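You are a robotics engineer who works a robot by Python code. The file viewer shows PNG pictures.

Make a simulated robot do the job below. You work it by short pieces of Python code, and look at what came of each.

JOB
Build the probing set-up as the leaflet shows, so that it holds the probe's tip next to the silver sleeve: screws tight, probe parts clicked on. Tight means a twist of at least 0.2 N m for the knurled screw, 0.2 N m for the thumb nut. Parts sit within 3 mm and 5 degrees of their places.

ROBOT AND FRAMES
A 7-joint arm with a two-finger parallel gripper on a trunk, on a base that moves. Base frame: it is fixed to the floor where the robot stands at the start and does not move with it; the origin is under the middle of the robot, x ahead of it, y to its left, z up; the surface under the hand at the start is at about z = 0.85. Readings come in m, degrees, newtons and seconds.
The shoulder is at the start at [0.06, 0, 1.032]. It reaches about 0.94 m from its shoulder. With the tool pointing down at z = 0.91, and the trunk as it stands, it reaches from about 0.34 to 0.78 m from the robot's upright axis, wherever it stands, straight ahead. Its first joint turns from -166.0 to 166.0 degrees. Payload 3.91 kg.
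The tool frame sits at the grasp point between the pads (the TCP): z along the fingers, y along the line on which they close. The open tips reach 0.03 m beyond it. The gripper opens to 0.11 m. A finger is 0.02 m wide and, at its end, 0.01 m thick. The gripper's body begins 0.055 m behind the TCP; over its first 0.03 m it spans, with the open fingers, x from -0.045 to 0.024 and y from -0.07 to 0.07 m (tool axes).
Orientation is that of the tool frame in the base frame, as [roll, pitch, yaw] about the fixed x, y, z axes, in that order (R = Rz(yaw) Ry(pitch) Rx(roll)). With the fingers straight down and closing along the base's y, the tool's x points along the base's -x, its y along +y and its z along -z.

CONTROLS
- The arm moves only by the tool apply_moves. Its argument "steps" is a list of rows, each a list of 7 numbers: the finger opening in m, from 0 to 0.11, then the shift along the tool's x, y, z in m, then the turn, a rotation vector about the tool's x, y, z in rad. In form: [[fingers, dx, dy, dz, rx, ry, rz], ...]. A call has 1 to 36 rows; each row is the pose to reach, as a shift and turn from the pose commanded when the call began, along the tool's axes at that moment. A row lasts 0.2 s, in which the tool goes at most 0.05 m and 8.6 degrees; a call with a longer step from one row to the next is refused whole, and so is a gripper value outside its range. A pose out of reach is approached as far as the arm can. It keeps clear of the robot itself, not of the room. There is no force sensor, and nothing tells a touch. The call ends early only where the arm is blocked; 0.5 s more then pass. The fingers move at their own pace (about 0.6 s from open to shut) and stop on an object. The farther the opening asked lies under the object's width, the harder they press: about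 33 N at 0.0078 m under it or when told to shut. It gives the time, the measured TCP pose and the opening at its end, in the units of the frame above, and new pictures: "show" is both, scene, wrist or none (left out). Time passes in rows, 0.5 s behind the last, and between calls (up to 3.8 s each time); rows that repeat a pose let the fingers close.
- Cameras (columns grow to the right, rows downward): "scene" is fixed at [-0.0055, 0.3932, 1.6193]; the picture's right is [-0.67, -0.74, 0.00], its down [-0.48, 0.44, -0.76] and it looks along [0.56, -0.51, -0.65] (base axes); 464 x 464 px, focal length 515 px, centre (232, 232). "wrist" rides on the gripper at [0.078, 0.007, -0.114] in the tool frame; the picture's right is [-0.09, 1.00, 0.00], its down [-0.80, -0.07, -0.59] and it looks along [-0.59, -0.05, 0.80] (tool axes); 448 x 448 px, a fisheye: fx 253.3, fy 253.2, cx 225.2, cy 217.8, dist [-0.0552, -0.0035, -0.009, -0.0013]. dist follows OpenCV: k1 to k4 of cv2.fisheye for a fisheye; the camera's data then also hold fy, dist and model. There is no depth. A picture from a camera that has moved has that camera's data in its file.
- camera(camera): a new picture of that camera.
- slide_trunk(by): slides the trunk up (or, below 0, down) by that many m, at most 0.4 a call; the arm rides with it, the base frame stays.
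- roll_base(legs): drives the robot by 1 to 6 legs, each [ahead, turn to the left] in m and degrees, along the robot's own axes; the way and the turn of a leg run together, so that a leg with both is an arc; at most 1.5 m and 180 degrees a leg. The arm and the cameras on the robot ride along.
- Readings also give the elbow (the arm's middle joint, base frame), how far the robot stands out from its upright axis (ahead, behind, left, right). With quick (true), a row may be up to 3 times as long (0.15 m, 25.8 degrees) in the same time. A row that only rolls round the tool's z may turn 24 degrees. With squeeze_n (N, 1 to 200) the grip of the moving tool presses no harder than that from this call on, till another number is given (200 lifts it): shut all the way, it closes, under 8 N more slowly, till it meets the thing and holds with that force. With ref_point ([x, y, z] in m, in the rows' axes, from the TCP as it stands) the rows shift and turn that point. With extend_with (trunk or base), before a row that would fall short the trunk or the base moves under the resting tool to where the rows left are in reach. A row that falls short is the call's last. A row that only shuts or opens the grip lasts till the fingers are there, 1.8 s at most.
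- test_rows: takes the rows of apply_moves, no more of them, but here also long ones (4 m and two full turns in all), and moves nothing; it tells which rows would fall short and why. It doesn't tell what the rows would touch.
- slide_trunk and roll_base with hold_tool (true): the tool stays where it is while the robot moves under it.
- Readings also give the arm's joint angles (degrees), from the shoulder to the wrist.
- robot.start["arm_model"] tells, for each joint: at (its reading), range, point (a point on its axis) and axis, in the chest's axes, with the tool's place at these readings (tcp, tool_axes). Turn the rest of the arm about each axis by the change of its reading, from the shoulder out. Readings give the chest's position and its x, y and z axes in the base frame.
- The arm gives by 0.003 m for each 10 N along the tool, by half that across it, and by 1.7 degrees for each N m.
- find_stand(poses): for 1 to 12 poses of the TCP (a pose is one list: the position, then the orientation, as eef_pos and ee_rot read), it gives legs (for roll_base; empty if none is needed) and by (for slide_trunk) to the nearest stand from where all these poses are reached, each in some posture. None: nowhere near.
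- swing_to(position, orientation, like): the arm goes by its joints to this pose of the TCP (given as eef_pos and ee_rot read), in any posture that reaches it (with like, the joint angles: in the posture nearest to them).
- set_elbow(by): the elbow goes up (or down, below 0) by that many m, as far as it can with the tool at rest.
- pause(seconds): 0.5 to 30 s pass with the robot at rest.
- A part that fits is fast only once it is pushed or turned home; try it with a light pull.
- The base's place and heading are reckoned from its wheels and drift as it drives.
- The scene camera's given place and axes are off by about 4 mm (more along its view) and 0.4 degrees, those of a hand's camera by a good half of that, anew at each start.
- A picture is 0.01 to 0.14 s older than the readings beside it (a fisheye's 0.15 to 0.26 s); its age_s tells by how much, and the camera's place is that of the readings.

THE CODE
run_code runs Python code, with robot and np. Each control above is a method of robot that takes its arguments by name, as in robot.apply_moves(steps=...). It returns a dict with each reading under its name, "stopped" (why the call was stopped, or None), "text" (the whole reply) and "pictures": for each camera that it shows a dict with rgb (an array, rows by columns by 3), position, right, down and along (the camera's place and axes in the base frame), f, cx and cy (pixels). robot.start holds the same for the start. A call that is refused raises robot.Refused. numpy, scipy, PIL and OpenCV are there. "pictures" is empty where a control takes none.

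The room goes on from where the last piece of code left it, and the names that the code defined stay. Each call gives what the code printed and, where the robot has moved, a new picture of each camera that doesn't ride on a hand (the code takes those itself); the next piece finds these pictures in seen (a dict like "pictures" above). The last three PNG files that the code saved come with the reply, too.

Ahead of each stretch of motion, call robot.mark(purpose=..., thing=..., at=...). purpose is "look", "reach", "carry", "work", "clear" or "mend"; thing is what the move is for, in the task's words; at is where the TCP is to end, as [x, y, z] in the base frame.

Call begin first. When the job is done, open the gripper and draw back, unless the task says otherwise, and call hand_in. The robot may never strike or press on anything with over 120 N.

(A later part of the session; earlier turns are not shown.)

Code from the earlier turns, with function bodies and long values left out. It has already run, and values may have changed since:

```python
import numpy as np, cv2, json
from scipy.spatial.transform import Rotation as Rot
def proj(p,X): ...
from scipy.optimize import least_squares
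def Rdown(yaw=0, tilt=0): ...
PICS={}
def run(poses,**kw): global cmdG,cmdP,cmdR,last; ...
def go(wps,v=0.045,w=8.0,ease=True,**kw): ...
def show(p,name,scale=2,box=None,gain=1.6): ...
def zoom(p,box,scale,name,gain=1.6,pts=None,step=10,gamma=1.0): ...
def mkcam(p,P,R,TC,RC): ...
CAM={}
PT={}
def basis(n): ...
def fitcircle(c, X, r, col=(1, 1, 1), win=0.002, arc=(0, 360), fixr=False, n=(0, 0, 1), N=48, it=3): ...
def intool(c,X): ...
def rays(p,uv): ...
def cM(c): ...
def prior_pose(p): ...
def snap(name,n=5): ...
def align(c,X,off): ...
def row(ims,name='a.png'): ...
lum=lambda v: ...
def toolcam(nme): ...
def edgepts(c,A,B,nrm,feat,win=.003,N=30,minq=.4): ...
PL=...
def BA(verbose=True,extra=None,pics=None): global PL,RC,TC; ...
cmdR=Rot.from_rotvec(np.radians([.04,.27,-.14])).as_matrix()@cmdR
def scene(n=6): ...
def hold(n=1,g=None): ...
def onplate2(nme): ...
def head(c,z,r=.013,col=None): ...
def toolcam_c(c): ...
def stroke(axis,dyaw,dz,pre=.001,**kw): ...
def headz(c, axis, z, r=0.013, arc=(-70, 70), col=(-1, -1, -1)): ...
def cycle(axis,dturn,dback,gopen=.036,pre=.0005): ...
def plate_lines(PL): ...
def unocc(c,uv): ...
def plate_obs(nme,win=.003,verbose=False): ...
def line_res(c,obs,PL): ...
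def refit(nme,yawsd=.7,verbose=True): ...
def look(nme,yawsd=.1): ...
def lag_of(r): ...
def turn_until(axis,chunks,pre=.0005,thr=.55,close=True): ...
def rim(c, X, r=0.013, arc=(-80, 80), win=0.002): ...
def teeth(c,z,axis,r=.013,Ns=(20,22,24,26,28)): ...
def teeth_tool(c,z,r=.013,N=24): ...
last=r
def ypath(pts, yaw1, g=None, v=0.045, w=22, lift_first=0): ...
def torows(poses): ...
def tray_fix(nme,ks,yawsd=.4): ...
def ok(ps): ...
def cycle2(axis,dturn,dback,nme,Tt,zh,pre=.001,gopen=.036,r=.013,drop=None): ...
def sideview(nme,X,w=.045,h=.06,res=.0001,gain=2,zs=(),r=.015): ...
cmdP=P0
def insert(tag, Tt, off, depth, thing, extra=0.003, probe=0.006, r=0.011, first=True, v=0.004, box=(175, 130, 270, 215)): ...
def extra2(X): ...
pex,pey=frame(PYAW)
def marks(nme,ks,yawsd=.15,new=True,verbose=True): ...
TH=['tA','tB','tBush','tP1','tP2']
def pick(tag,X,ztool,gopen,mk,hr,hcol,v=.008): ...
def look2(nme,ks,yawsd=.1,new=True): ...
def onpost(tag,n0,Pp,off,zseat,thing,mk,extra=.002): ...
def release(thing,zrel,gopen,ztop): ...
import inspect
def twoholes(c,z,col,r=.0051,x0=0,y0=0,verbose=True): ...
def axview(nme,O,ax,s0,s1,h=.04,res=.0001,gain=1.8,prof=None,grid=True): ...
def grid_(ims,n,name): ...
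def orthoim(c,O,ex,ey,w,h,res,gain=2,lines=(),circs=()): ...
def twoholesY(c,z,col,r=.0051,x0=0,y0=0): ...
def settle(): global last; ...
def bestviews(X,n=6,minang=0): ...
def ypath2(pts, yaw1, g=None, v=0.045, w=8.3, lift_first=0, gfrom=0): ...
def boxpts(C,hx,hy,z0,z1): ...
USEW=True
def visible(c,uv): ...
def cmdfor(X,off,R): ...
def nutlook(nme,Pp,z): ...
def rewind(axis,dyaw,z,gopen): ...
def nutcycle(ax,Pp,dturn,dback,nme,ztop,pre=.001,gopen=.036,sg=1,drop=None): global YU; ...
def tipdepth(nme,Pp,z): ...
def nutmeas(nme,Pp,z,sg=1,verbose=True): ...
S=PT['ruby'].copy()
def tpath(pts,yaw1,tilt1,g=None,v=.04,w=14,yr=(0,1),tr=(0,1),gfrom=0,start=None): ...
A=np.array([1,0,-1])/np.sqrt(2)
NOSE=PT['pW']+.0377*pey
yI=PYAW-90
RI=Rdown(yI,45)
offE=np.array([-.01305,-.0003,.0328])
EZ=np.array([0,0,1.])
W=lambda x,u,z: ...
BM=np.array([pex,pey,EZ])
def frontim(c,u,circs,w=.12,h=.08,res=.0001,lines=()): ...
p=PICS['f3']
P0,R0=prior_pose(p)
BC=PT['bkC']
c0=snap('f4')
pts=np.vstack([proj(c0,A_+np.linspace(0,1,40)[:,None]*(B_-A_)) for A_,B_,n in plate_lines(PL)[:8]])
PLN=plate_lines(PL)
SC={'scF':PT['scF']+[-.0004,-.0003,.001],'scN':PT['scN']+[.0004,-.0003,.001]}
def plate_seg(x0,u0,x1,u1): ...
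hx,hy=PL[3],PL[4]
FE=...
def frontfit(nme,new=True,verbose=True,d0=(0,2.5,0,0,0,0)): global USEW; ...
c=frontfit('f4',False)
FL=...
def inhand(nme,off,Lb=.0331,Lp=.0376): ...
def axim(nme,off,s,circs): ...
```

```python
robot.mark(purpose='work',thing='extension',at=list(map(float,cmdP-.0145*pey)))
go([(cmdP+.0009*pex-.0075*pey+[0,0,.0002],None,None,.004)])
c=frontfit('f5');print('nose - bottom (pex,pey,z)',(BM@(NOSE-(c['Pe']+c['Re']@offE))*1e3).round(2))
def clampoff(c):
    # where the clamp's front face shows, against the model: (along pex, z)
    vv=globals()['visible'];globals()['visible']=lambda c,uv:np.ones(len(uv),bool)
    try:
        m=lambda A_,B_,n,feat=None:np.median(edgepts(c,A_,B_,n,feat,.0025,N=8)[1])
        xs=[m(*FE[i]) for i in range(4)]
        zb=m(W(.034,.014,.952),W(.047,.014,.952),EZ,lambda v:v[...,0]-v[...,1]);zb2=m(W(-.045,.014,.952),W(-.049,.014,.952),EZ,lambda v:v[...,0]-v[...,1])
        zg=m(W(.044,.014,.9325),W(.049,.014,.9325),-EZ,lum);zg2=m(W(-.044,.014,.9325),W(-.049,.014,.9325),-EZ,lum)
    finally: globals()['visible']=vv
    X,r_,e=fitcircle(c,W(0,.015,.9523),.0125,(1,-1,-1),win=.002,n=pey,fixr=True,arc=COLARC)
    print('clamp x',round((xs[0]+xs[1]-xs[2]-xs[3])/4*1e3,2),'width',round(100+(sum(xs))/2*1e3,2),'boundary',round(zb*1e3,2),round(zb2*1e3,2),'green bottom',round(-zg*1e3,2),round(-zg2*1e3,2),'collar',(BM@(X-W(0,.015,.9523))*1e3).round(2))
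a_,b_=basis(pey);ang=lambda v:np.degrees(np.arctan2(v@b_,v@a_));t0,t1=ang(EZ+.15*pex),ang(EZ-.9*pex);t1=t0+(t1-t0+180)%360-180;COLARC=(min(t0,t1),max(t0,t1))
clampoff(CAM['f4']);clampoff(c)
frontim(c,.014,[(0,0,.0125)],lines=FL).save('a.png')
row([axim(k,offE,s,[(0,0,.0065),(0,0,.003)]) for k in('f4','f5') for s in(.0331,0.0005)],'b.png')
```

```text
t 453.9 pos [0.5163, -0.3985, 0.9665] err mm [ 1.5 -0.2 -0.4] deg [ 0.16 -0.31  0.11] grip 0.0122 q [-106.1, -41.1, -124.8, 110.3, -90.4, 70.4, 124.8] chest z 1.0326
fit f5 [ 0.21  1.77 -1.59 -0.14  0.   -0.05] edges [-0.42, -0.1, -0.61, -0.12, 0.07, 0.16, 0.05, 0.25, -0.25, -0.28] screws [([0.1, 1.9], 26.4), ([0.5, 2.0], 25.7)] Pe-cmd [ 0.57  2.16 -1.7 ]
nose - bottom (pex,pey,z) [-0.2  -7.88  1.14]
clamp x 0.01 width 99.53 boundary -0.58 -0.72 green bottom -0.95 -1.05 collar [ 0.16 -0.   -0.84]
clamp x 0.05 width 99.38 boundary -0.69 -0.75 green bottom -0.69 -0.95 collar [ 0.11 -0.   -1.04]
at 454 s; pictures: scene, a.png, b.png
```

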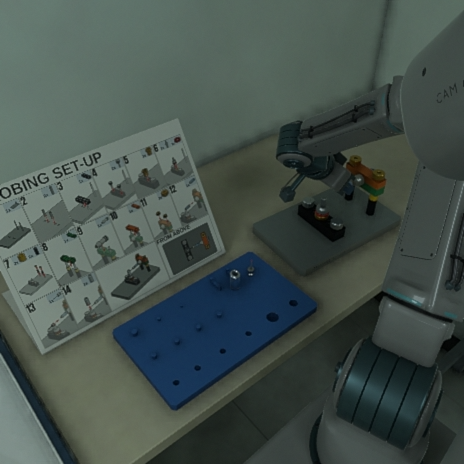

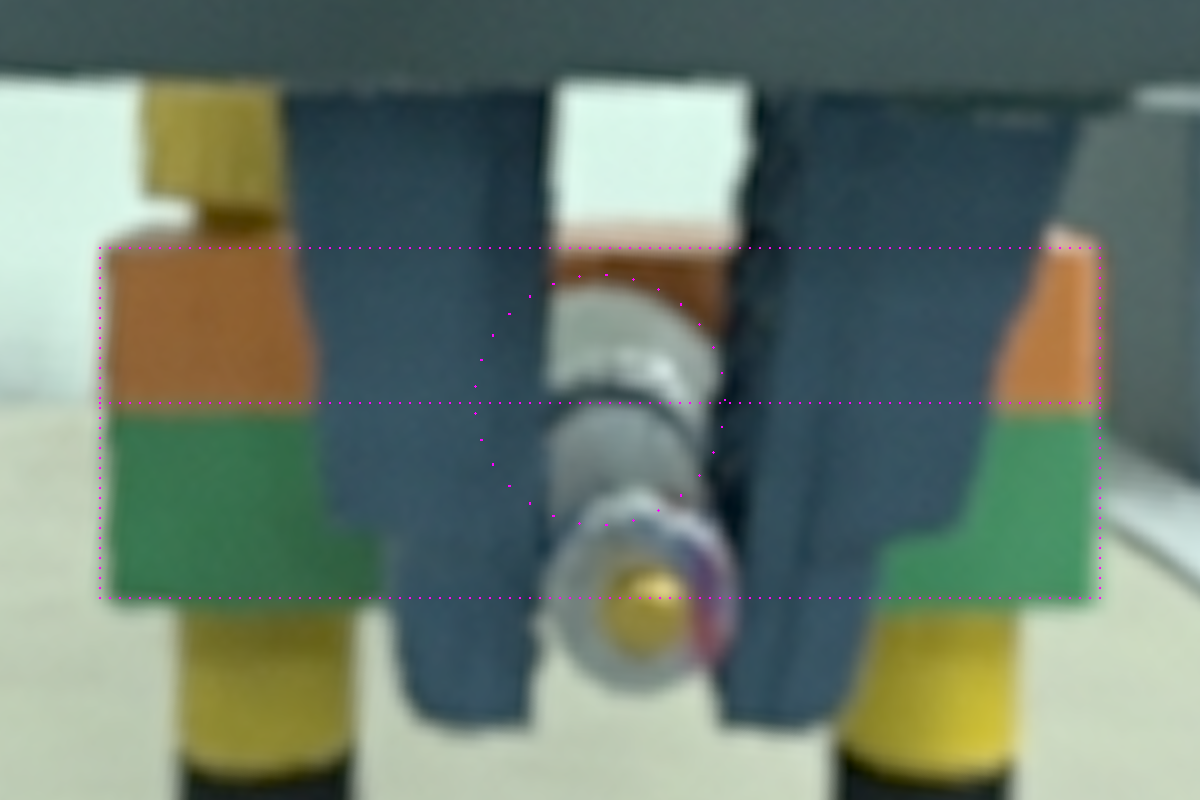

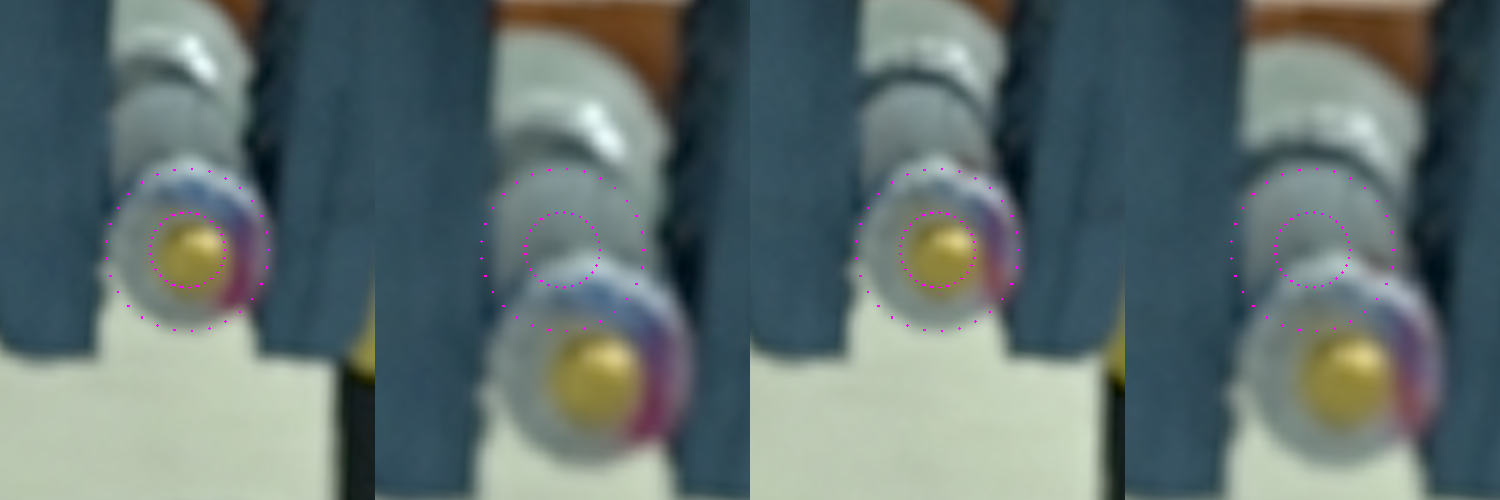

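```python
go([(cmdP-.0075*pey-[0,0,.0003],None,None,.0022)])
c=frontfit('f6');print('nose - bottom (pex,pey,z)',(BM@(NOSE-(c['Pe']+c['Re']@offE))*1e3).round(2));clampoff(c);print(inhand('f6',offE))
row([axim(k,offE,s,[(0,0,.0065),(0,0,.003)]) for k in('f5','f6') for s in(.0331,0.0005)],'b.png')
```

```text
t 455.0 pos [0.5144, -0.4021, 0.9668] err mm [0.5 3.7 0.2] deg [ 0.02  0.14 -0.01] grip 0.0122 q [-106.0, -41.3, -124.9, 109.7, -90.5, 70.5, 123.9] chest z 1.0317
fit f6 [ 1.49  2.67 -1.83 -0.09  0.01  0.03] edges [-0.41, -0.1, -0.56, -0.12, 0.06, 0.21, 0.02, 0.16, -0.12, -0.2] screws [([0.2, 1.5], 26.4), ([0.5, 1.5], 25.9)] Pe-cmd [ 1.11  6.43 -1.11]
nose - bottom (pex,pey,z) [-0.68 -4.63  0.79]
clamp x 0.06 width 99.38 boundary -0.61 -0.8 green bottom -0.68 -1.05 collar [ 0.32  0.   -0.52]
(array([-0.42047245, -0.10745778, -0.42047245]), np.float64(5.622991661414256))
at 455 s; pictures: scene, b.png
```

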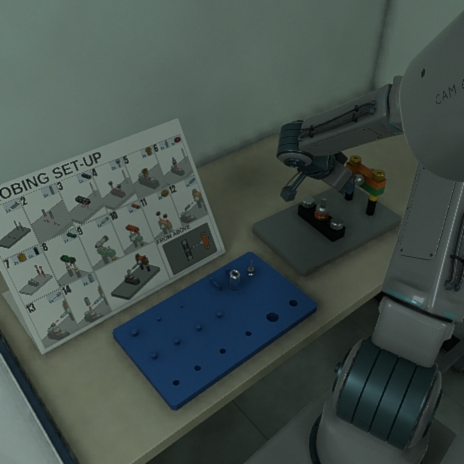

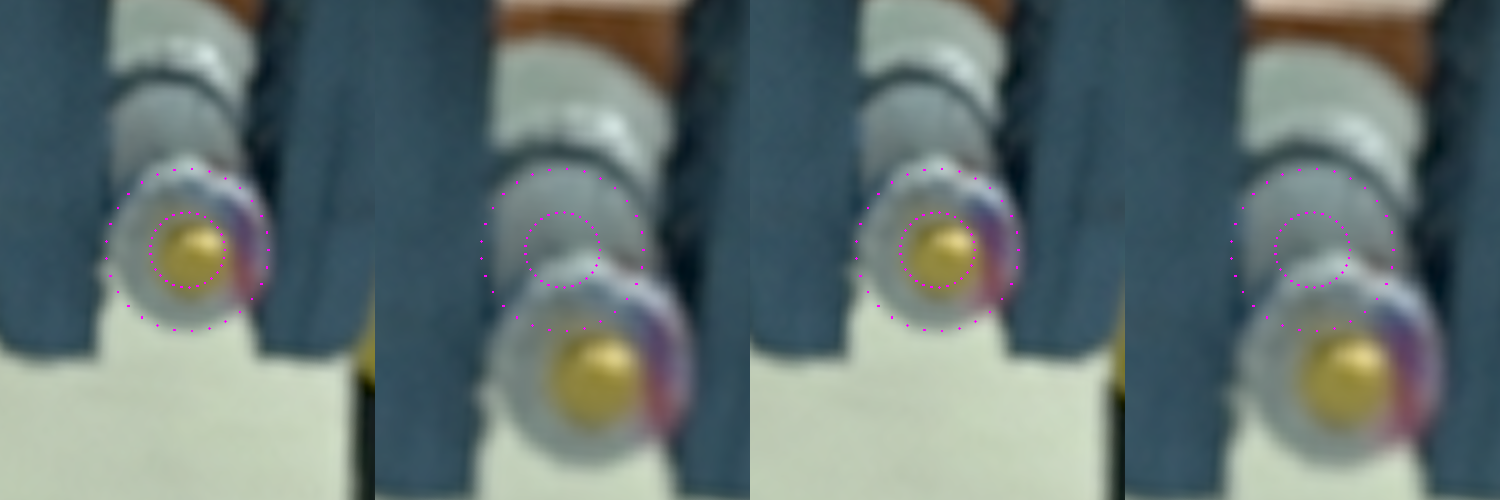

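```python
c=CAM['f6'];zp=PL[5]
im=orthoim(c,[BC[0],BC[1],zp]-.04*pey,-pex,pey,.22,.24+.02,.0002,gain=2.5,circs=[(-.035,.04-.1227,.01),(.035,.04-.1227,.01)],lines=[(-.06,.04+.0178,.06,.04+.0178),(-hx,-.13,-hx,.1),(hx,-.13,hx,.1)])
im.save('a.png')
CAM['s3']=PICS['s3']=scene(12)
row([sideview('s3',NOSE,w=.1,h=.1,res=.00015,gain=2.5),sideview('s2',NOSE,w=.1,h=.1,res=.00015,gain=2.5)],'b.png')
```

```text
at 455 s; pictures: a.png, b.png
```

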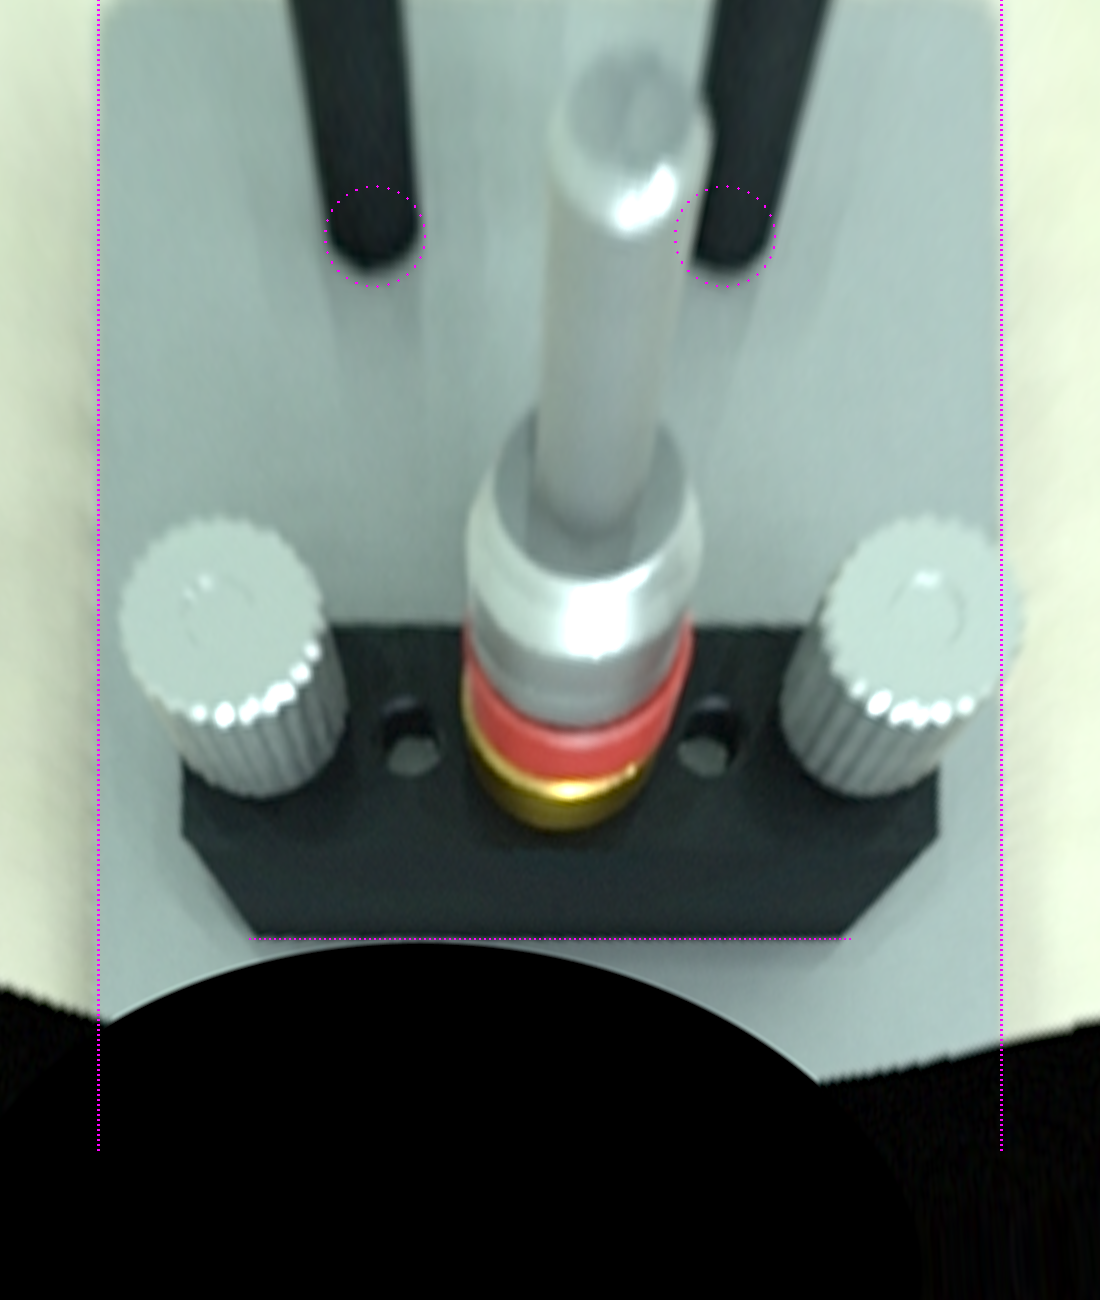

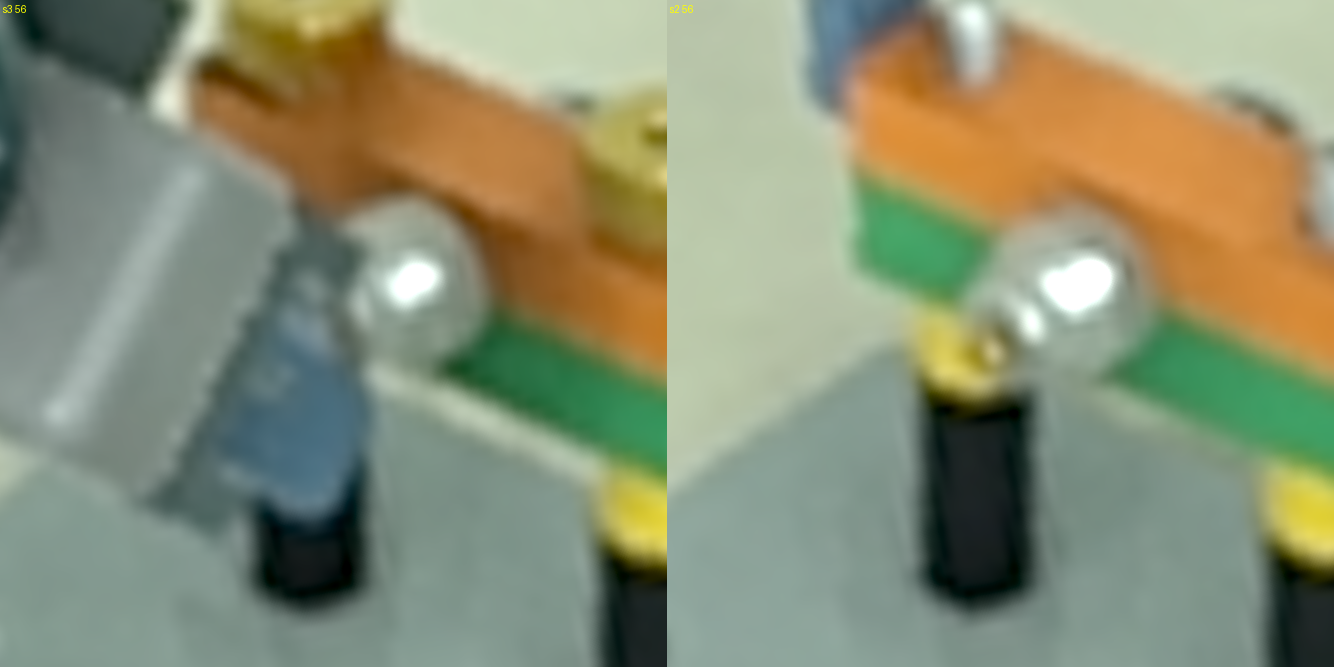

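```python
go([(cmdP-[0,0,.0012],None,None),(cmdP-.0025*pey-[0,0,.002],None,None,.0014)],ease=False)
c=frontfit('f7');print('nose - bottom (pex,pey,z)',(BM@(NOSE-(c['Pe']+c['Re']@offE))*1e3).round(2));clampoff(c);print(inhand('f7',offE))
row([axim(k,offE,s,[(0,0,.0065),(0,0,.003)]) for k in('f6','f7') for s in(.0331,0.0005)],'b.png')
```

```text
t 456.0 pos [0.5141, -0.4038, 0.9667] err mm [0.5 4.5 2.1] deg [-0.09  0.08  0.06] grip 0.0122 q [-106.1, -41.6, -125.1, 109.6, -90.8, 70.5, 124.0] chest z 1.0317
fit f7 [ 1.23  2.48 -1.64 -0.19 -0.    0.03] edges [-0.47, -0.17, -0.17, -0.32, 0.08, 0.3, 0.03, 0.21, -0.1, -0.15] screws [([0.2, 1.7], 26.3), ([0.5, 1.4], 26.0)] Pe-cmd [0.98 7.5  0.3 ]
nose - bottom (pex,pey,z) [-0.56 -3.14  1.27]
clamp x -0.03 width 99.41 boundary -0.64 -0.75 green bottom -0.68 -0.98 collar [ 0.43 -0.   -0.64]
(array([-0.39874533, -0.12480309, -0.39874533]), np.float64(5.5895059740910105))
at 456 s; pictures: scene, b.png
```

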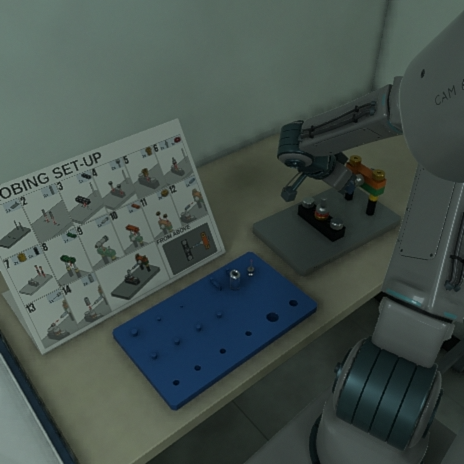

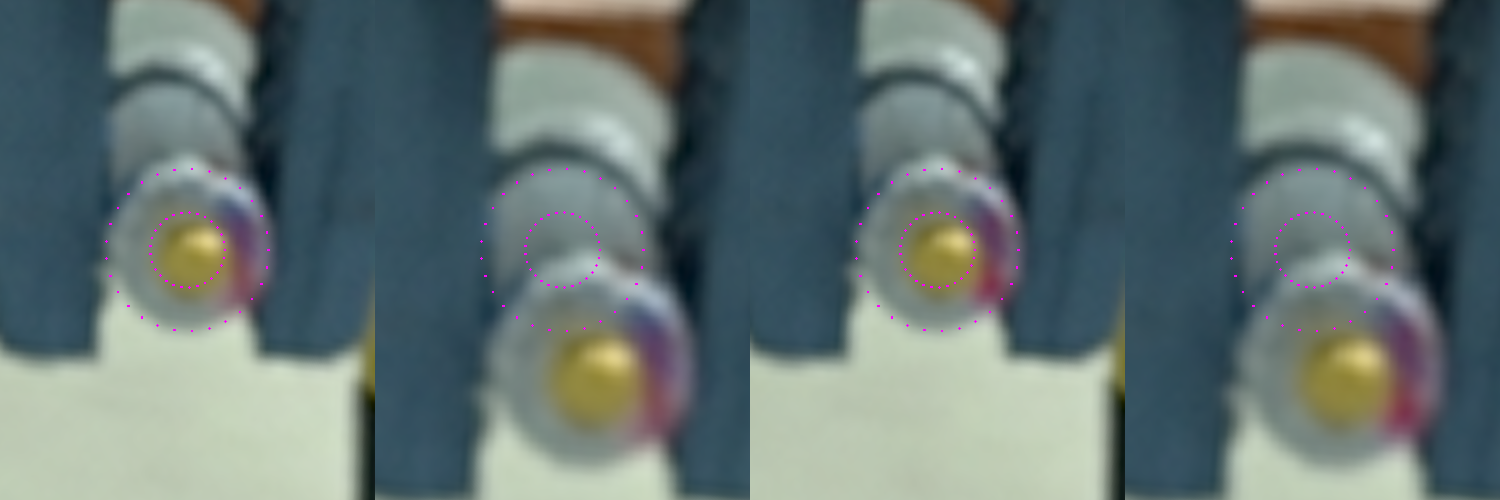

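```python
go([(cmdP-.0025*pey-[0,0,.0004],None,None,.0014)],ease=False)
c=frontfit('f8');print('nose - bottom (pex,pey,z)',(BM@(NOSE-(c['Pe']+c['Re']@offE))*1e3).round(2));clampoff(c);print(inhand('f8',offE))
row([axim(k,offE,s,[(0,0,.0065),(0,0,.003)]) for k in('f7','f8') for s in(.0331,0.0005)],'b.png')
```

```text
t 456.7 pos [0.5145, -0.4051, 0.9649] err mm [1.2 5.6 0.7] deg [-0.09  0.08  0.06] grip 0.0122 q [-105.9, -41.7, -125.2, 109.4, -91.1, 70.4, 123.9] chest z 1.0317
fit f8 [ 0.9   3.67 -0.72 -0.09 -0.05  0.05] edges [-0.5, -0.13, -0.5, -0.22, -0.02, 0.17, 0.21, 0.08, -0.44, -0.1] screws [([0.2, 1.8], 26.3), ([0.6, 1.8], 26.0)] Pe-cmd [0.92 9.09 0.62]
nose - bottom (pex,pey,z) [-0.52 -2.23  1.34]
clamp x 0.01 width 99.34 boundary -0.64 -0.76 green bottom -0.98 -1.1 collar [ 0.24  0.   -0.68]
(array([-0.39434541, -0.14643904, -0.39434541]), np.float64(5.548040733603343))
at 457 s; pictures: scene, b.png
```

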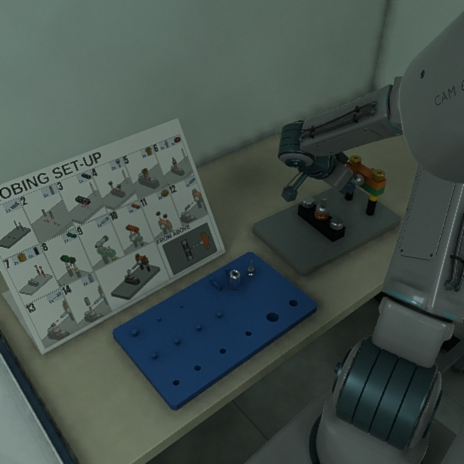

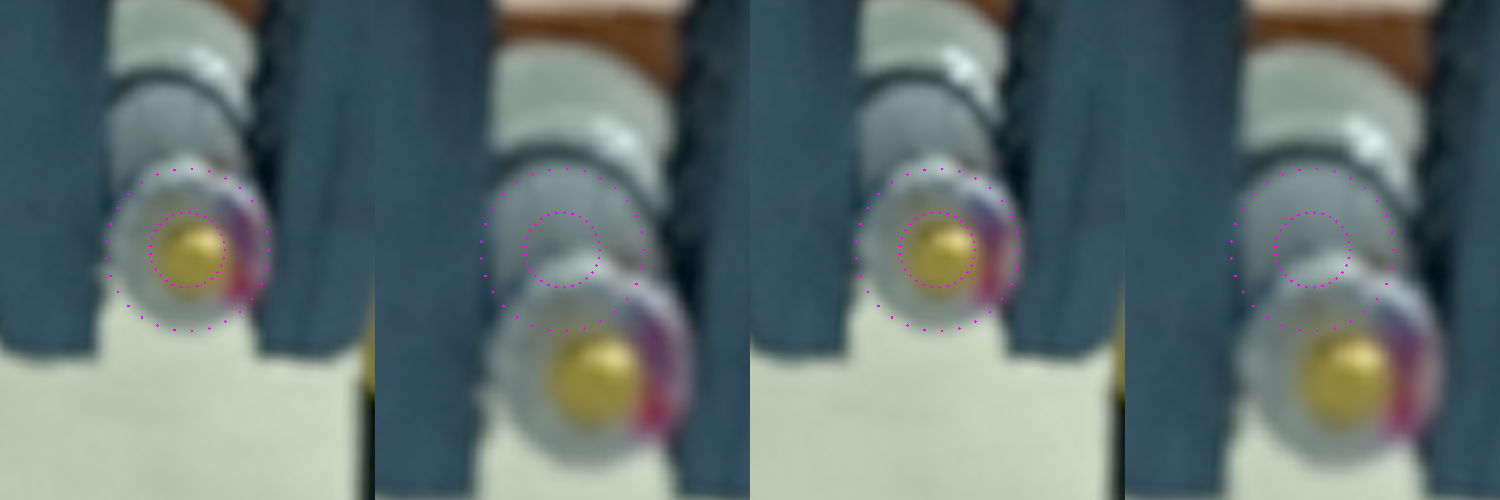

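```python
def shift(a,b,bx):
    x0,y0,x1,y1=bx;g=lambda k:PICS[k]['fl'].sum(2).astype(np.float32)
    Ia,Ib=g(a),g(b);ys,xs=np.mgrid[y0:y1,x0:x1].astype(np.float32);T=Ia[y0:y1,x0:x1]
    from scipy.ndimage import map_coordinates
    f=lambda d:(map_coordinates(Ib,[ys+d[1],xs+d[0]],order=3,mode='nearest')*d[2]+d[3]-T).ravel()
    best=min((least_squares(f,[0,dy,1,0],loss='soft_l1',f_scale=10) for dy in(-3,0,3)),key=lambda o:o.cost)
    return best.x[:2].round(2)
patches=dict(screwL=(98,66,152,118),screwR=(270,45,335,100),stud=(180,60,245,125),spacerL=(172,122,197,140),spacerR=(246,116,272,135),clampR=(268,178,295,238),clampL=(163,186,180,235),probe=(213,209,231,226),ext=(209,172,232,200),finger=(232,165,250,182),sidetab=(90,208,150,245),plugs=(100,192,140,208),wall=(355,190,385,230),ledge=(20,160,70,180))
for k,bx in patches.items(): print(k,[shift(a,b,bx).tolist() for a,b in(('f5','f6'),('f6','f7'),('f7','f8'))])
s4=scene(12);PICS['s4']=CAM['s4']=s4
for k,bx in dict(plateL=(250,220,275,245),plateF=(292,258,320,280),post=(362,192,382,220),tray=(165,390,195,412)).items(): print(k,shift('s2','s4',bx),shift('s3','s4',bx))
```

```text
screwL [[-1.99, -4.38], [-1.38, -0.61], [-0.61, -1.3]]
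screwR [[0.88, -3.8], [0.84, -1.21], [0.41, -1.38]]
stud [[-0.66, -4.75], [-0.14, -1.05], [-0.09, -1.58]]
spacerL [[-1.16, -2.12], [-0.29, -0.45], [-0.37, -0.53]]
spacerR [[0.14, -1.73], [0.19, -0.64], [-0.01, -0.5]]
clampR [[0.01, -0.43], [0.41, 0.01], [0.16, -0.05]]
clampL [[-1.02, -1.14], [-0.11, 0.16], [-0.11, -0.09]]
probe [[-0.1, -0.3], [-0.0, 0.07], [-0.02, -0.02]]
ext [[-0.02, -0.05], [-0.01, 0.02], [0.0, -0.0]]
finger [[-0.0, 0.02], [0.0, -0.0], [-0.01, -0.02]]
sidetab [[-0.87, -1.42], [-0.15, -0.3], [-0.45, 0.04]]
plugs [[-0.27, -1.25], [-0.01, -0.13], [-0.34, 0.01]]
wall [[0.0, 0.47], [0.01, -0.12], [-0.02, -0.04]]
ledge [[-0.76, -2.1], [-0.11, 0.11], [-0.58, -0.05]]
plateL [0.01 0.03] [0. 0.]
plateF [-0.05  0.23] [0.01 0.02]
post [-0.1 -0.1] [ 0. -0.]
tray [-0.01 -0.01] [0. 0.]
at 457 s; pictures: none, as the robot has not moved
```

```python
go([(cmdP-.002*pey-[0,0,.0001],None,None,.0014)],ease=False);settle()
c=frontfit('f9');print('nose - bottom (pex,pey,z)',(BM@(NOSE-(c['Pe']+c['Re']@offE))*1e3).round(2));clampoff(c)
for k,bx in patches.items(): print(k,shift('f8','f9',bx).tolist(),end=' ')
```

```text
t 457.3 pos [0.5145, -0.4053, 0.9651] err mm [1.5 7.4 1. ] deg [-0.09  0.08  0.06] grip 0.0122 q [-105.9, -41.8, -125.2, 109.3, -91.1, 70.4, 123.8] chest z 1.0319
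t 457.8 [0.5145, -0.4053, 0.9651] 0.0122
fit f9 [ 0.57  1.7  -1.22 -0.15 -0.   -0.01] edges [-0.42, -0.1, -0.76, -0.18, 0.18, 0.08, 0.05, 0.16, -0.21, -0.29] screws [([0.2, 1.5], 26.3), ([0.7, 1.6], 25.6)] Pe-cmd [0.89 8.92 0.4 ]
nose - bottom (pex,pey,z) [-0.44 -0.06  1.65]
clamp x 0.08 width 99.3 boundary -0.64 -0.82 green bottom -0.91 -0.96 collar [ 0.28  0.   -0.88]
screwL [-1.49, -1.8] screwR [0.8, -2.35] stud [-0.32, -2.52] spacerL [-0.52, -1.22] spacerR [0.41, -0.9] clampR [0.6, -0.0] clampL [-0.29, 0.04] probe [-0.0, -0.11] ext [0.0, 0.0] finger [0.02, 0.0] sidetab [-0.0, -0.14] plugs [0.01, -0.1] wall [0.45, -0.54] ledge [0.0, -0.0]
at 458 s; pictures: scene
```

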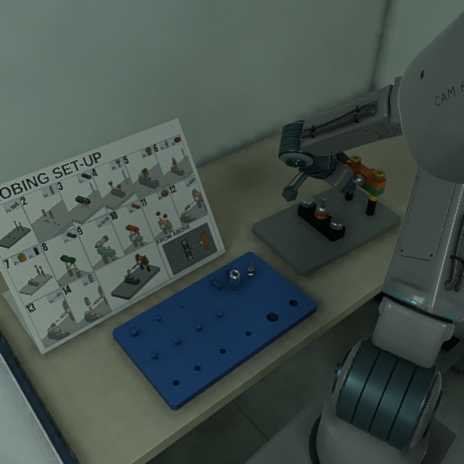

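```python
go([(cmdP-.0013*pey,None,None,.0014)],ease=False);settle()
c=frontfit('f10');print('nose - bottom (pex,pey,z)',(BM@(NOSE-(c['Pe']+c['Re']@offE))*1e3).round(2));clampoff(c)
for k,bx in patches.items(): print(k,shift('f9','f10',bx).tolist(),end=' ')
s5=scene(12);PICS['s5']=CAM['s5']=s5
for k,bx in dict(plateL=(250,220,275,245),plateF=(292,258,320,280),post=(362,192,382,220)).items(): print(k,shift('s3','s5',bx))
```

```text
t 458.3 pos [0.5144, -0.4054, 0.9653] err mm [1.6 8.6 1.2] deg [0.01 0.07 0.16] grip 0.0122 q [-105.7, -41.7, -125.1, 109.3, -91.0, 70.2, 123.6] chest z 1.0319
t 458.8 [0.5143, -0.4054, 0.9654] 0.0122
fit f10 [ 0.41  1.61 -1.49 -0.17  0.01  0.04] edges [-0.44, -0.1, -0.55, -0.06, -0.0, 0.22, 0.11, 0.13, -0.78, -0.23] screws [([0.1, 1.7], 26.4), ([0.6, 1.6], 26.1)] Pe-cmd [ 0.66 10.22  0.65]
nose - bottom (pex,pey,z) [-0.33 -0.12  1.53]
clamp x 0.01 width 99.42 boundary -0.66 -0.77 green bottom -0.94 -0.95 collar [ 0.46  0.   -0.82]
screwL [0.58, -0.68] screwR [0.15, -0.45] stud [0.62, -0.92] spacerL [0.29, -0.85] spacerR [-0.07, 0.28] clampR [-0.0, -0.02] clampL [-0.0, 0.02] probe [0.02, -0.07] ext [-0.0, -0.01] finger [-0.0, 0.01] sidetab [-0.44, 0.68] plugs [-0.14, 0.73] wall [-0.22, 0.42] ledge [0.03, 0.42] plateL [ 0.   -0.01]
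plateF [ 0. -0.]
post [-0.01  0.02]
at 459 s; pictures: scene
```

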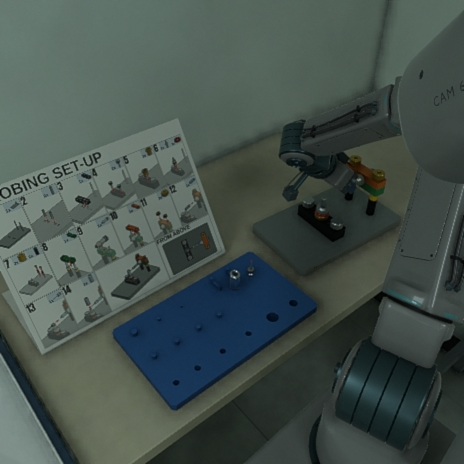

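```python
Pn=cmdP+.00025*pex+.0089*pey+[0,0,.0021]
go([(Pn,None,None,.005),(Pn+.0025*pey+[0,0,.0006],None,None,.0015)],ease=False);settle()
c=frontfit('f11');print('nose - bottom (pex,pey,z)',(BM@(NOSE-(c['Pe']+c['Re']@offE))*1e3).round(2));clampoff(c);print(inhand('f11',offE))
for k,bx in patches.items(): print(k,shift('f10','f11',bx).tolist(),end=' ')
```

```text
t 459.8 pos [0.5138, -0.4056, 0.9665] err mm [-0.7 -2.9 -0.3] deg [-0.2   0.03 -0.07] grip 0.0122 q [-106.1, -41.6, -124.9, 109.7, -91.1, 70.9, 124.4] chest z 1.0316
t 460.3 [0.5139, -0.4055, 0.9664] 0.0122
fit f11 [ 1.09  2.67 -1.42 -0.09  0.03 -0.01] edges [-0.54, -0.09, -0.2, -0.31, 0.26, 0.2, -0.04, 0.15, -0.45, -0.02] screws [([0.2, 1.5], 26.3), ([0.5, 1.4], 25.9)] Pe-cmd [ 0.35 -0.32 -2.28]
nose - bottom (pex,pey,z) [-0.06 -0.87  1.51]
clamp x -0.02 width 99.43 boundary -0.69 -0.81 green bottom -0.81 -0.95 collar [-0.08 -0.   -1.09]
(array([-0.38475407, -0.09092454, -0.38475407]), np.float64(5.580601312808504))
screwL [-0.02, 2.32] screwR [-0.15, 1.35] stud [-0.18, 2.51] spacerL [0.01, 2.79] spacerR [0.46, -0.25] clampR [0.32, -0.2] clampL [0.61, -0.45] probe [0.04, -0.11] ext [0.0, -0.0] finger [-0.0, -0.01] sidetab [1.29, -1.17] plugs [0.98, -1.1] wall [0.81, -1.71] ledge [0.39, -0.38]
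at 460 s; pictures: scene
```

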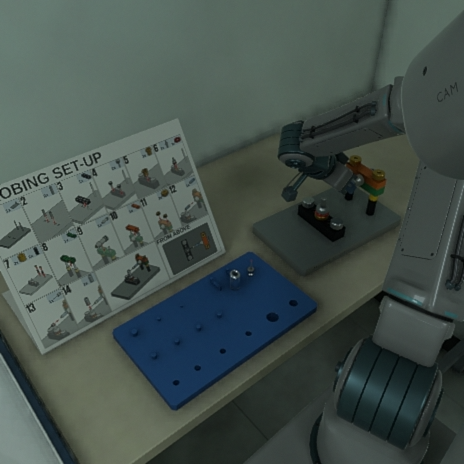

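```python
robot.mark(purpose='clear',thing='extension',at=list(map(float,Pn+[0,0,.03])))
go([(Pn+.0004*pey+[0,0,.0002],None,None),(None,None,.029)],ease=False);settle()
c=frontfit('f12');clampoff(c)
XP=NOSE+.0376*pey
X,r_,e=fitcircle(c,XP,.003,(-1,-.5,1.5),win=.002,n=pey);print('plug',(BM@(X-XP)*1e3).round(2),r_*2e3)
row([frontim(c,.0377+.0331,[(0,0,.0065),(0,0,.003)],.05,.05,.00008),frontim(c,.0377,[(0,0,.0065),(0,0,.0085)],.05,.05,.00008)],'b.png')
show(c,'a.png',2)
```

```text
t 461.4 pos [0.5139, -0.4058, 0.9664] err mm [-0.4 -1.   0. ] deg [-0.05 -0.35  0.08] grip 0.0291 q [-105.6, -41.6, -124.8, 109.7, -91.0, 70.4, 124.3] chest z 1.0316
t 461.9 [0.5142, -0.4055, 0.9663] 0.0291
fit f12 [ 1.45  1.74 -2.09 -0.07  0.06  0.07] edges [-0.35, -0.04, -1.13, 1.35, -0.01, 0.26, -0.06, 0.22, -0.33, 0.28] screws [([0.3, 0.9], 26.3), ([0.5, 0.7], 25.9)] Pe-cmd [ 0.84  1.45 -1.95]
clamp x -0.29 width 100.13 boundary -0.51 1.27 green bottom -0.9 -0.69 collar [ 0.64 -0.   -0.94]
plug [ 0.52  0.   -1.09] 5.389652299299845
at 462 s; pictures: scene, b.png, a.png
```

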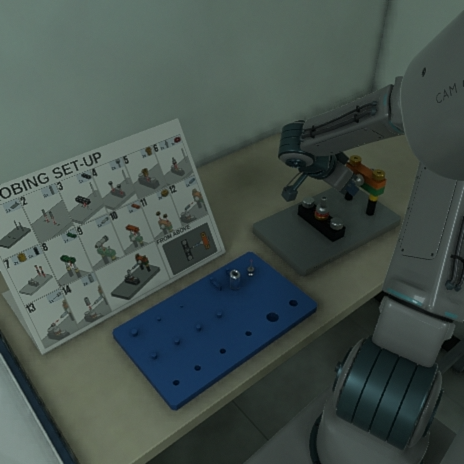

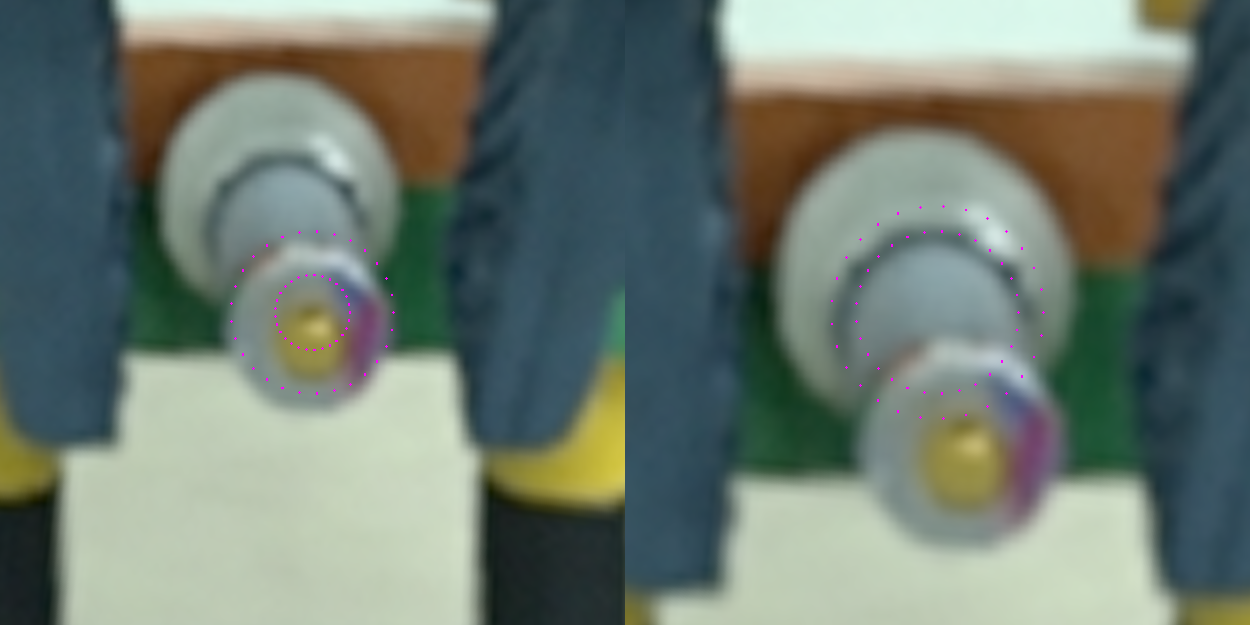

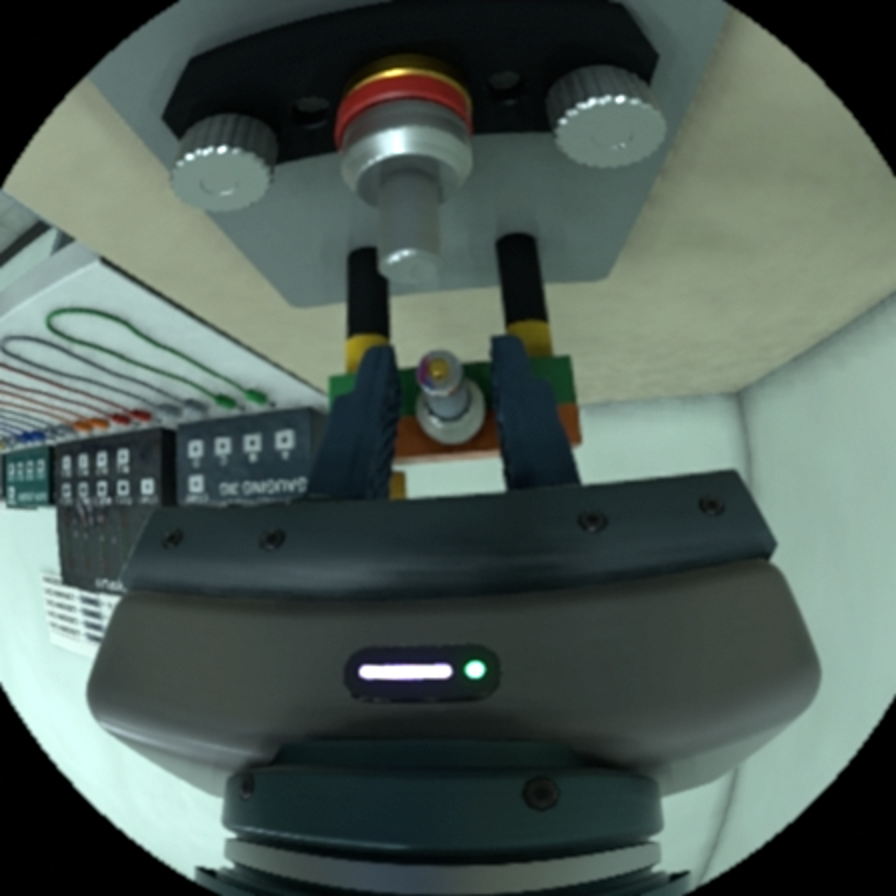

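```python
SB=np.array([S[0],S[1],.8644]);offS=np.array([-.0114,-.0002,.0314]);Rp=Rdown(yI,-45);Pp=SB-Rp@offS;print(Pp)
ps=tpath([cmdP+.012*pey+[0,0,.035],(0.52,-0.30,1.02),Pp+[0,-.035,.085],Pp+[0,-.003,.04],Pp+[0,0,.022]],yI,-45,g=.029,v=.03,w=8.3,tr=(.1,.88))
print(len(ps))
if ok(ps):
    robot.mark(purpose='reach',thing='stylus',at=list(map(float,Pp)))
    run(ps);YU,TU=yI,-45
    c=marks('g1',TH);show(c,'a.png',2)
    print('bottom in tool',(intool(c,SB)*1e3).round(2))
    for k in('g1','b1','b2'):
        X,r_,e=fitcircle(CAM[k],[S[0],S[1],.8745],.007,(-1,-1,0),win=.002);X2,r2,e2=fitcircle(CAM[k],[S[0],S[1],.9],.0015,(-1,.5,.5),win=.001);print(k,((X-SB)*1e3).round(2),round(r_*2e3,2),round(e*1e3,2),((X2-SB)*1e3).round(2),round(r2*2e3,2))
    row([orthoim(c,[S[0],S[1],z],pex,-pey,.05,.05,.0001,circs=[(0,0,.007),(0,0,.0015)]) for z in(.8745,.9)],'b.png')
```

```text
[ 0.51718186 -0.14608123  0.89466417]
17
t 465.6 pos [0.5169, -0.145, 0.9172] err mm [-0.3  1.1  0.5] deg [-0.06  0.29  0.21] grip 0.0291 q [-89.8, -68.3, -102.3, 112.8, -25.5, 59.5, 93.4] chest z 1.0317
fit g1 ['tA', 'tB', 'tBush', 'tP1', 'tP2'] [ 0.13 -0.84 -0.05  0.   -0.   -0.04] rms 0.4 Pe [ 0.5173 -0.1467  0.9168] Pe-cmd [ 0.08 -0.61  0.14]
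bottom in tool [-26.57  -0.17  47.52]
g1 [-0.73  0.75 10.1 ] 13.62 0.16 [-0.75  0.88 35.6 ] 2.56
b1 [-1.03  0.22 10.1 ] 13.57 0.11 [-1.11  0.33 35.6 ] 2.35
b2 [-0.67 -0.45 10.1 ] 13.75 0.1 [-1.16 -0.26 35.6 ] 2.26
at 466 s; pictures: scene, a.png, b.png
```

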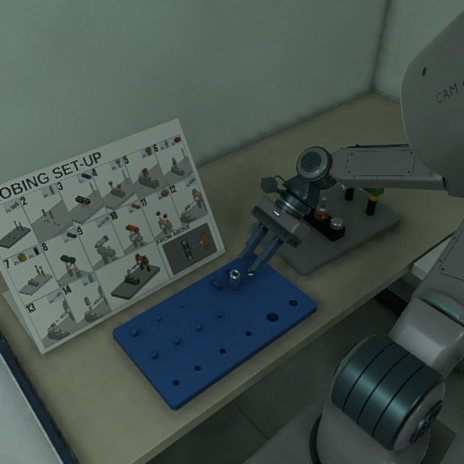

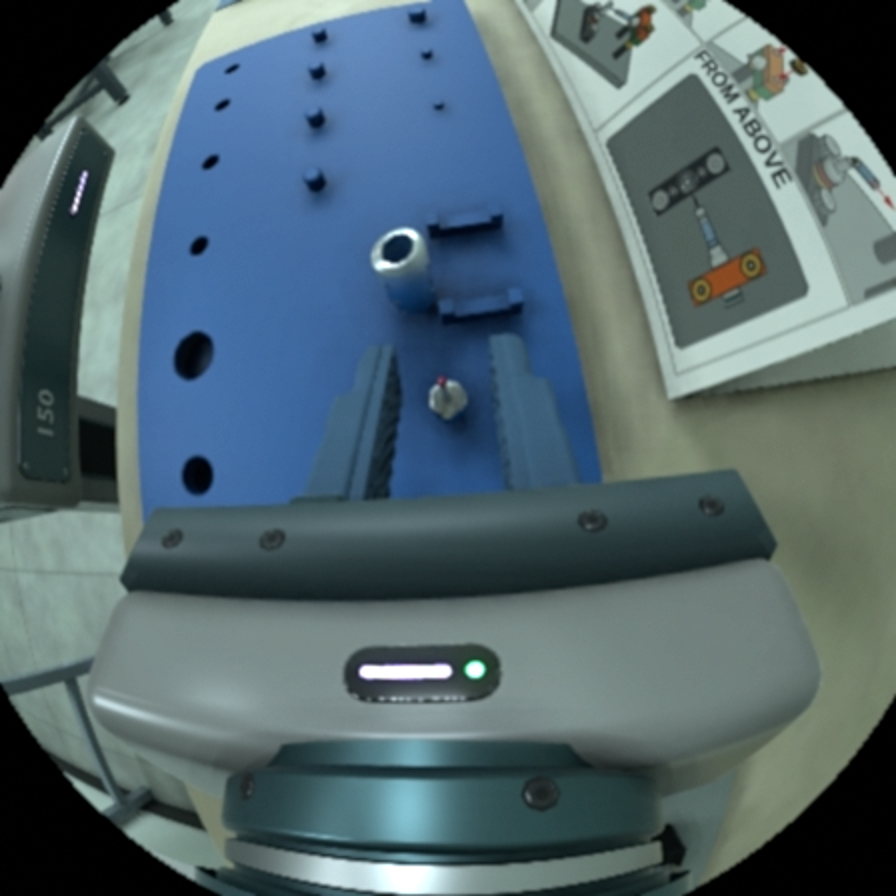

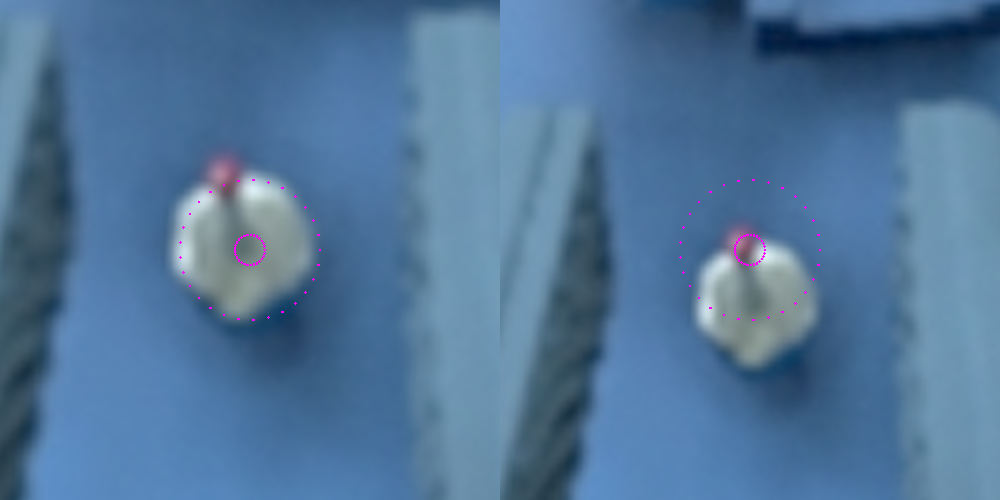

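```python
SB=SB+[-.0007,.0006,0];c=CAM['g1'];Pg=align(c,SB,offS);print(Pg-cmdP,last['elbow'] if 'elbow' in last else [k for k in last])
go([(Pg+[0,0,.007],None,.029,.008),(Pg,None,.029,.004)])
run(hold(1,0.0))
c=marks('g2',TH);print('bottom in tool',(intool(c,SB)*1e3).round(2),'up in tool',(c['Re'].T@[0,0,1]).round(4))
X,r_,e=fitcircle(c,[SB[0],SB[1],.8745],.007,(-1,-1,0),win=.002);X2,r2,e2=fitcircle(c,[SB[0],SB[1],.9],.0015,(-1,.5,.5),win=.001);print(((X-SB)*1e3).round(2),round(r_*2e3,2),round(e*1e3,2),((X2-SB)*1e3).round(2),round(r2*2e3,2))
row([orthoim(c,[SB[0],SB[1],z],pex,-pey,.04,.05,.00008,circs=[(0,0,.007),(0,0,.0015)]) for z in(.8745,.9)],'b.png')
```

```text
[-0.00066119  0.00123805 -0.02212677] [0.1711, -0.3566, 1.1661]
t 466.9 pos [0.5167, -0.144, 0.8938] err mm [ 0.2  0.8 -0.7] deg [-0.06  0.29  0.21] grip 0.0291 q [-90.6, -69.7, -104.7, 113.1, -27.0, 57.7, 92.6] chest z 1.0317
t 467.5 pos [0.5167, -0.1441, 0.8937] err mm [ 0.2  0.7 -0.8] deg [-0.06  0.29  0.21] grip 0.0122 q [-90.6, -69.7, -104.7, 113.1, -27.0, 57.7, 92.6] chest z 1.0317
fit g2 ['tA', 'tB', 'tBush'] [-0.24 -0.18  0.62  0.02  0.01 -0.03] rms 0.5 Pe [ 0.5166 -0.1454  0.8942] Pe-cmd [ 0.03 -0.57 -0.35]
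bottom in tool [-11.1   -0.11  31.02] up in tool [ 0.7066 -0.0044 -0.7076]
[-0.3   0.46 10.1 ] 13.2 0.11 [-0.47  0.23 35.6 ] 2.51
at 468 s; pictures: scene, b.png
```

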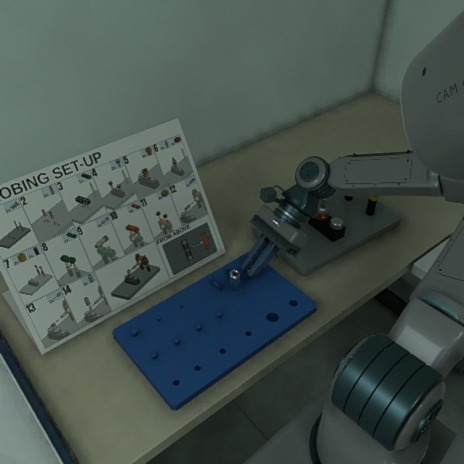

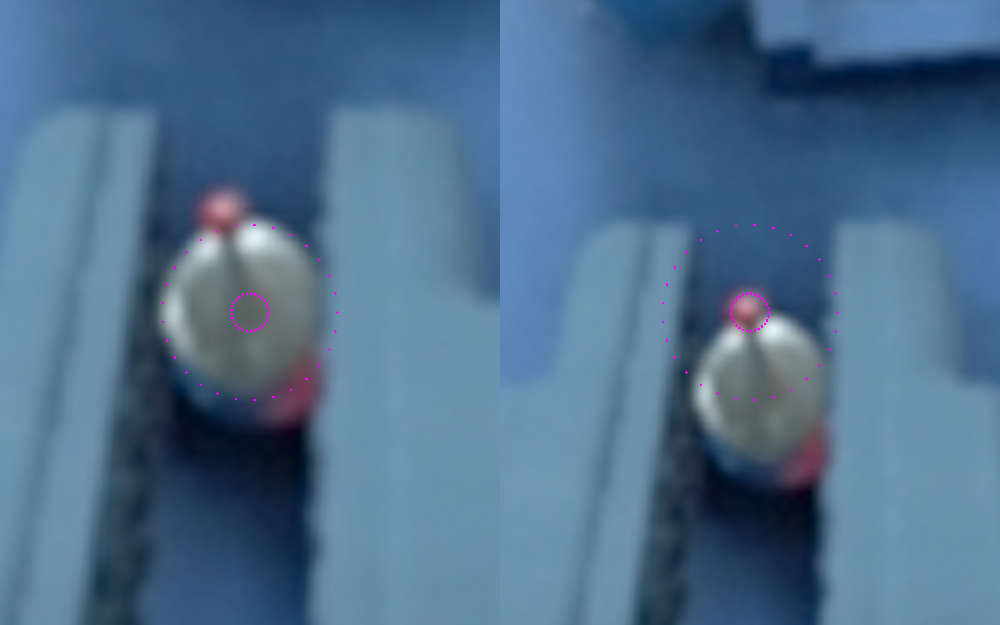

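```python
offS=np.array([-.01085,-.00045,.03127]);BASE=BM.T@np.array([.0005,.0014,-.0016])
XF=NOSE+.0003*pex+.0335*pey-[0,0,.0011]
Pi=XF+.0105*pey-RI@offS-BASE;print(Pi)
ps=[(cmdP+[0,0,.004],cmdR.copy(),0.0)]+tpath([cmdP+[0,0,.04],cmdP+[0,-.04,.095],Pi+.06*pey+[0,0,.06],Pi+.008*pey+[0,0,.025],Pi],yI,45,v=.028,w=8.3,tr=(.12,.85),start=(cmdP+[0,0,.004],YU,TU,0.0))
print(len(ps))
if ok(ps):
    robot.mark(purpose='carry',thing='stylus',at=list(map(float,Pi)))
    run(ps);YU,TU=yI,45
    c=frontfit('g3');show(c,'a.png',2);clampoff(c)
    print('face - bottom (pex,pey,z)',(BM@(XF-(c['Pe']+c['Re']@offS))*1e3).round(2))
    row([axim(k,offS,s,[(0,0,.0065),(0,0,.0015)]) for k in('g2','g3') for s in(.0356,.0101,)],'b.png')
```

```text
[ 0.51950637 -0.36439584  0.96723912]
19
t 471.5 pos [0.52, -0.3634, 0.9661] err mm [ 0.5  1.  -1.1] deg [-0.29  0.11  0.16] grip 0.0122 q [-109.8, -39.0, -125.5, 113.0, -88.2, 71.5, 128.2] chest z 1.0319
fit g3 [ 0.06  0.43  0.45 -0.04  0.03 -0.01] edges [-0.29, 0.04, -1.21, 0.78, 0.15, 0.19, -0.24, 0.16, -0.67, 0.93] screws [([0.3, 1.0], 26.0), ([0.3, 0.4], 26.0)] Pe-cmd [ 0.21  1.42 -1.26]
clamp x -0.07 width 99.79 boundary -0.71 -1.44 green bottom -0.62 -0.9 collar [ 0.76 -0.   -0.94]
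face - bottom (pex,pey,z) [  0.27 -10.46  -0.47]
at 472 s; pictures: scene, a.png, b.png
```

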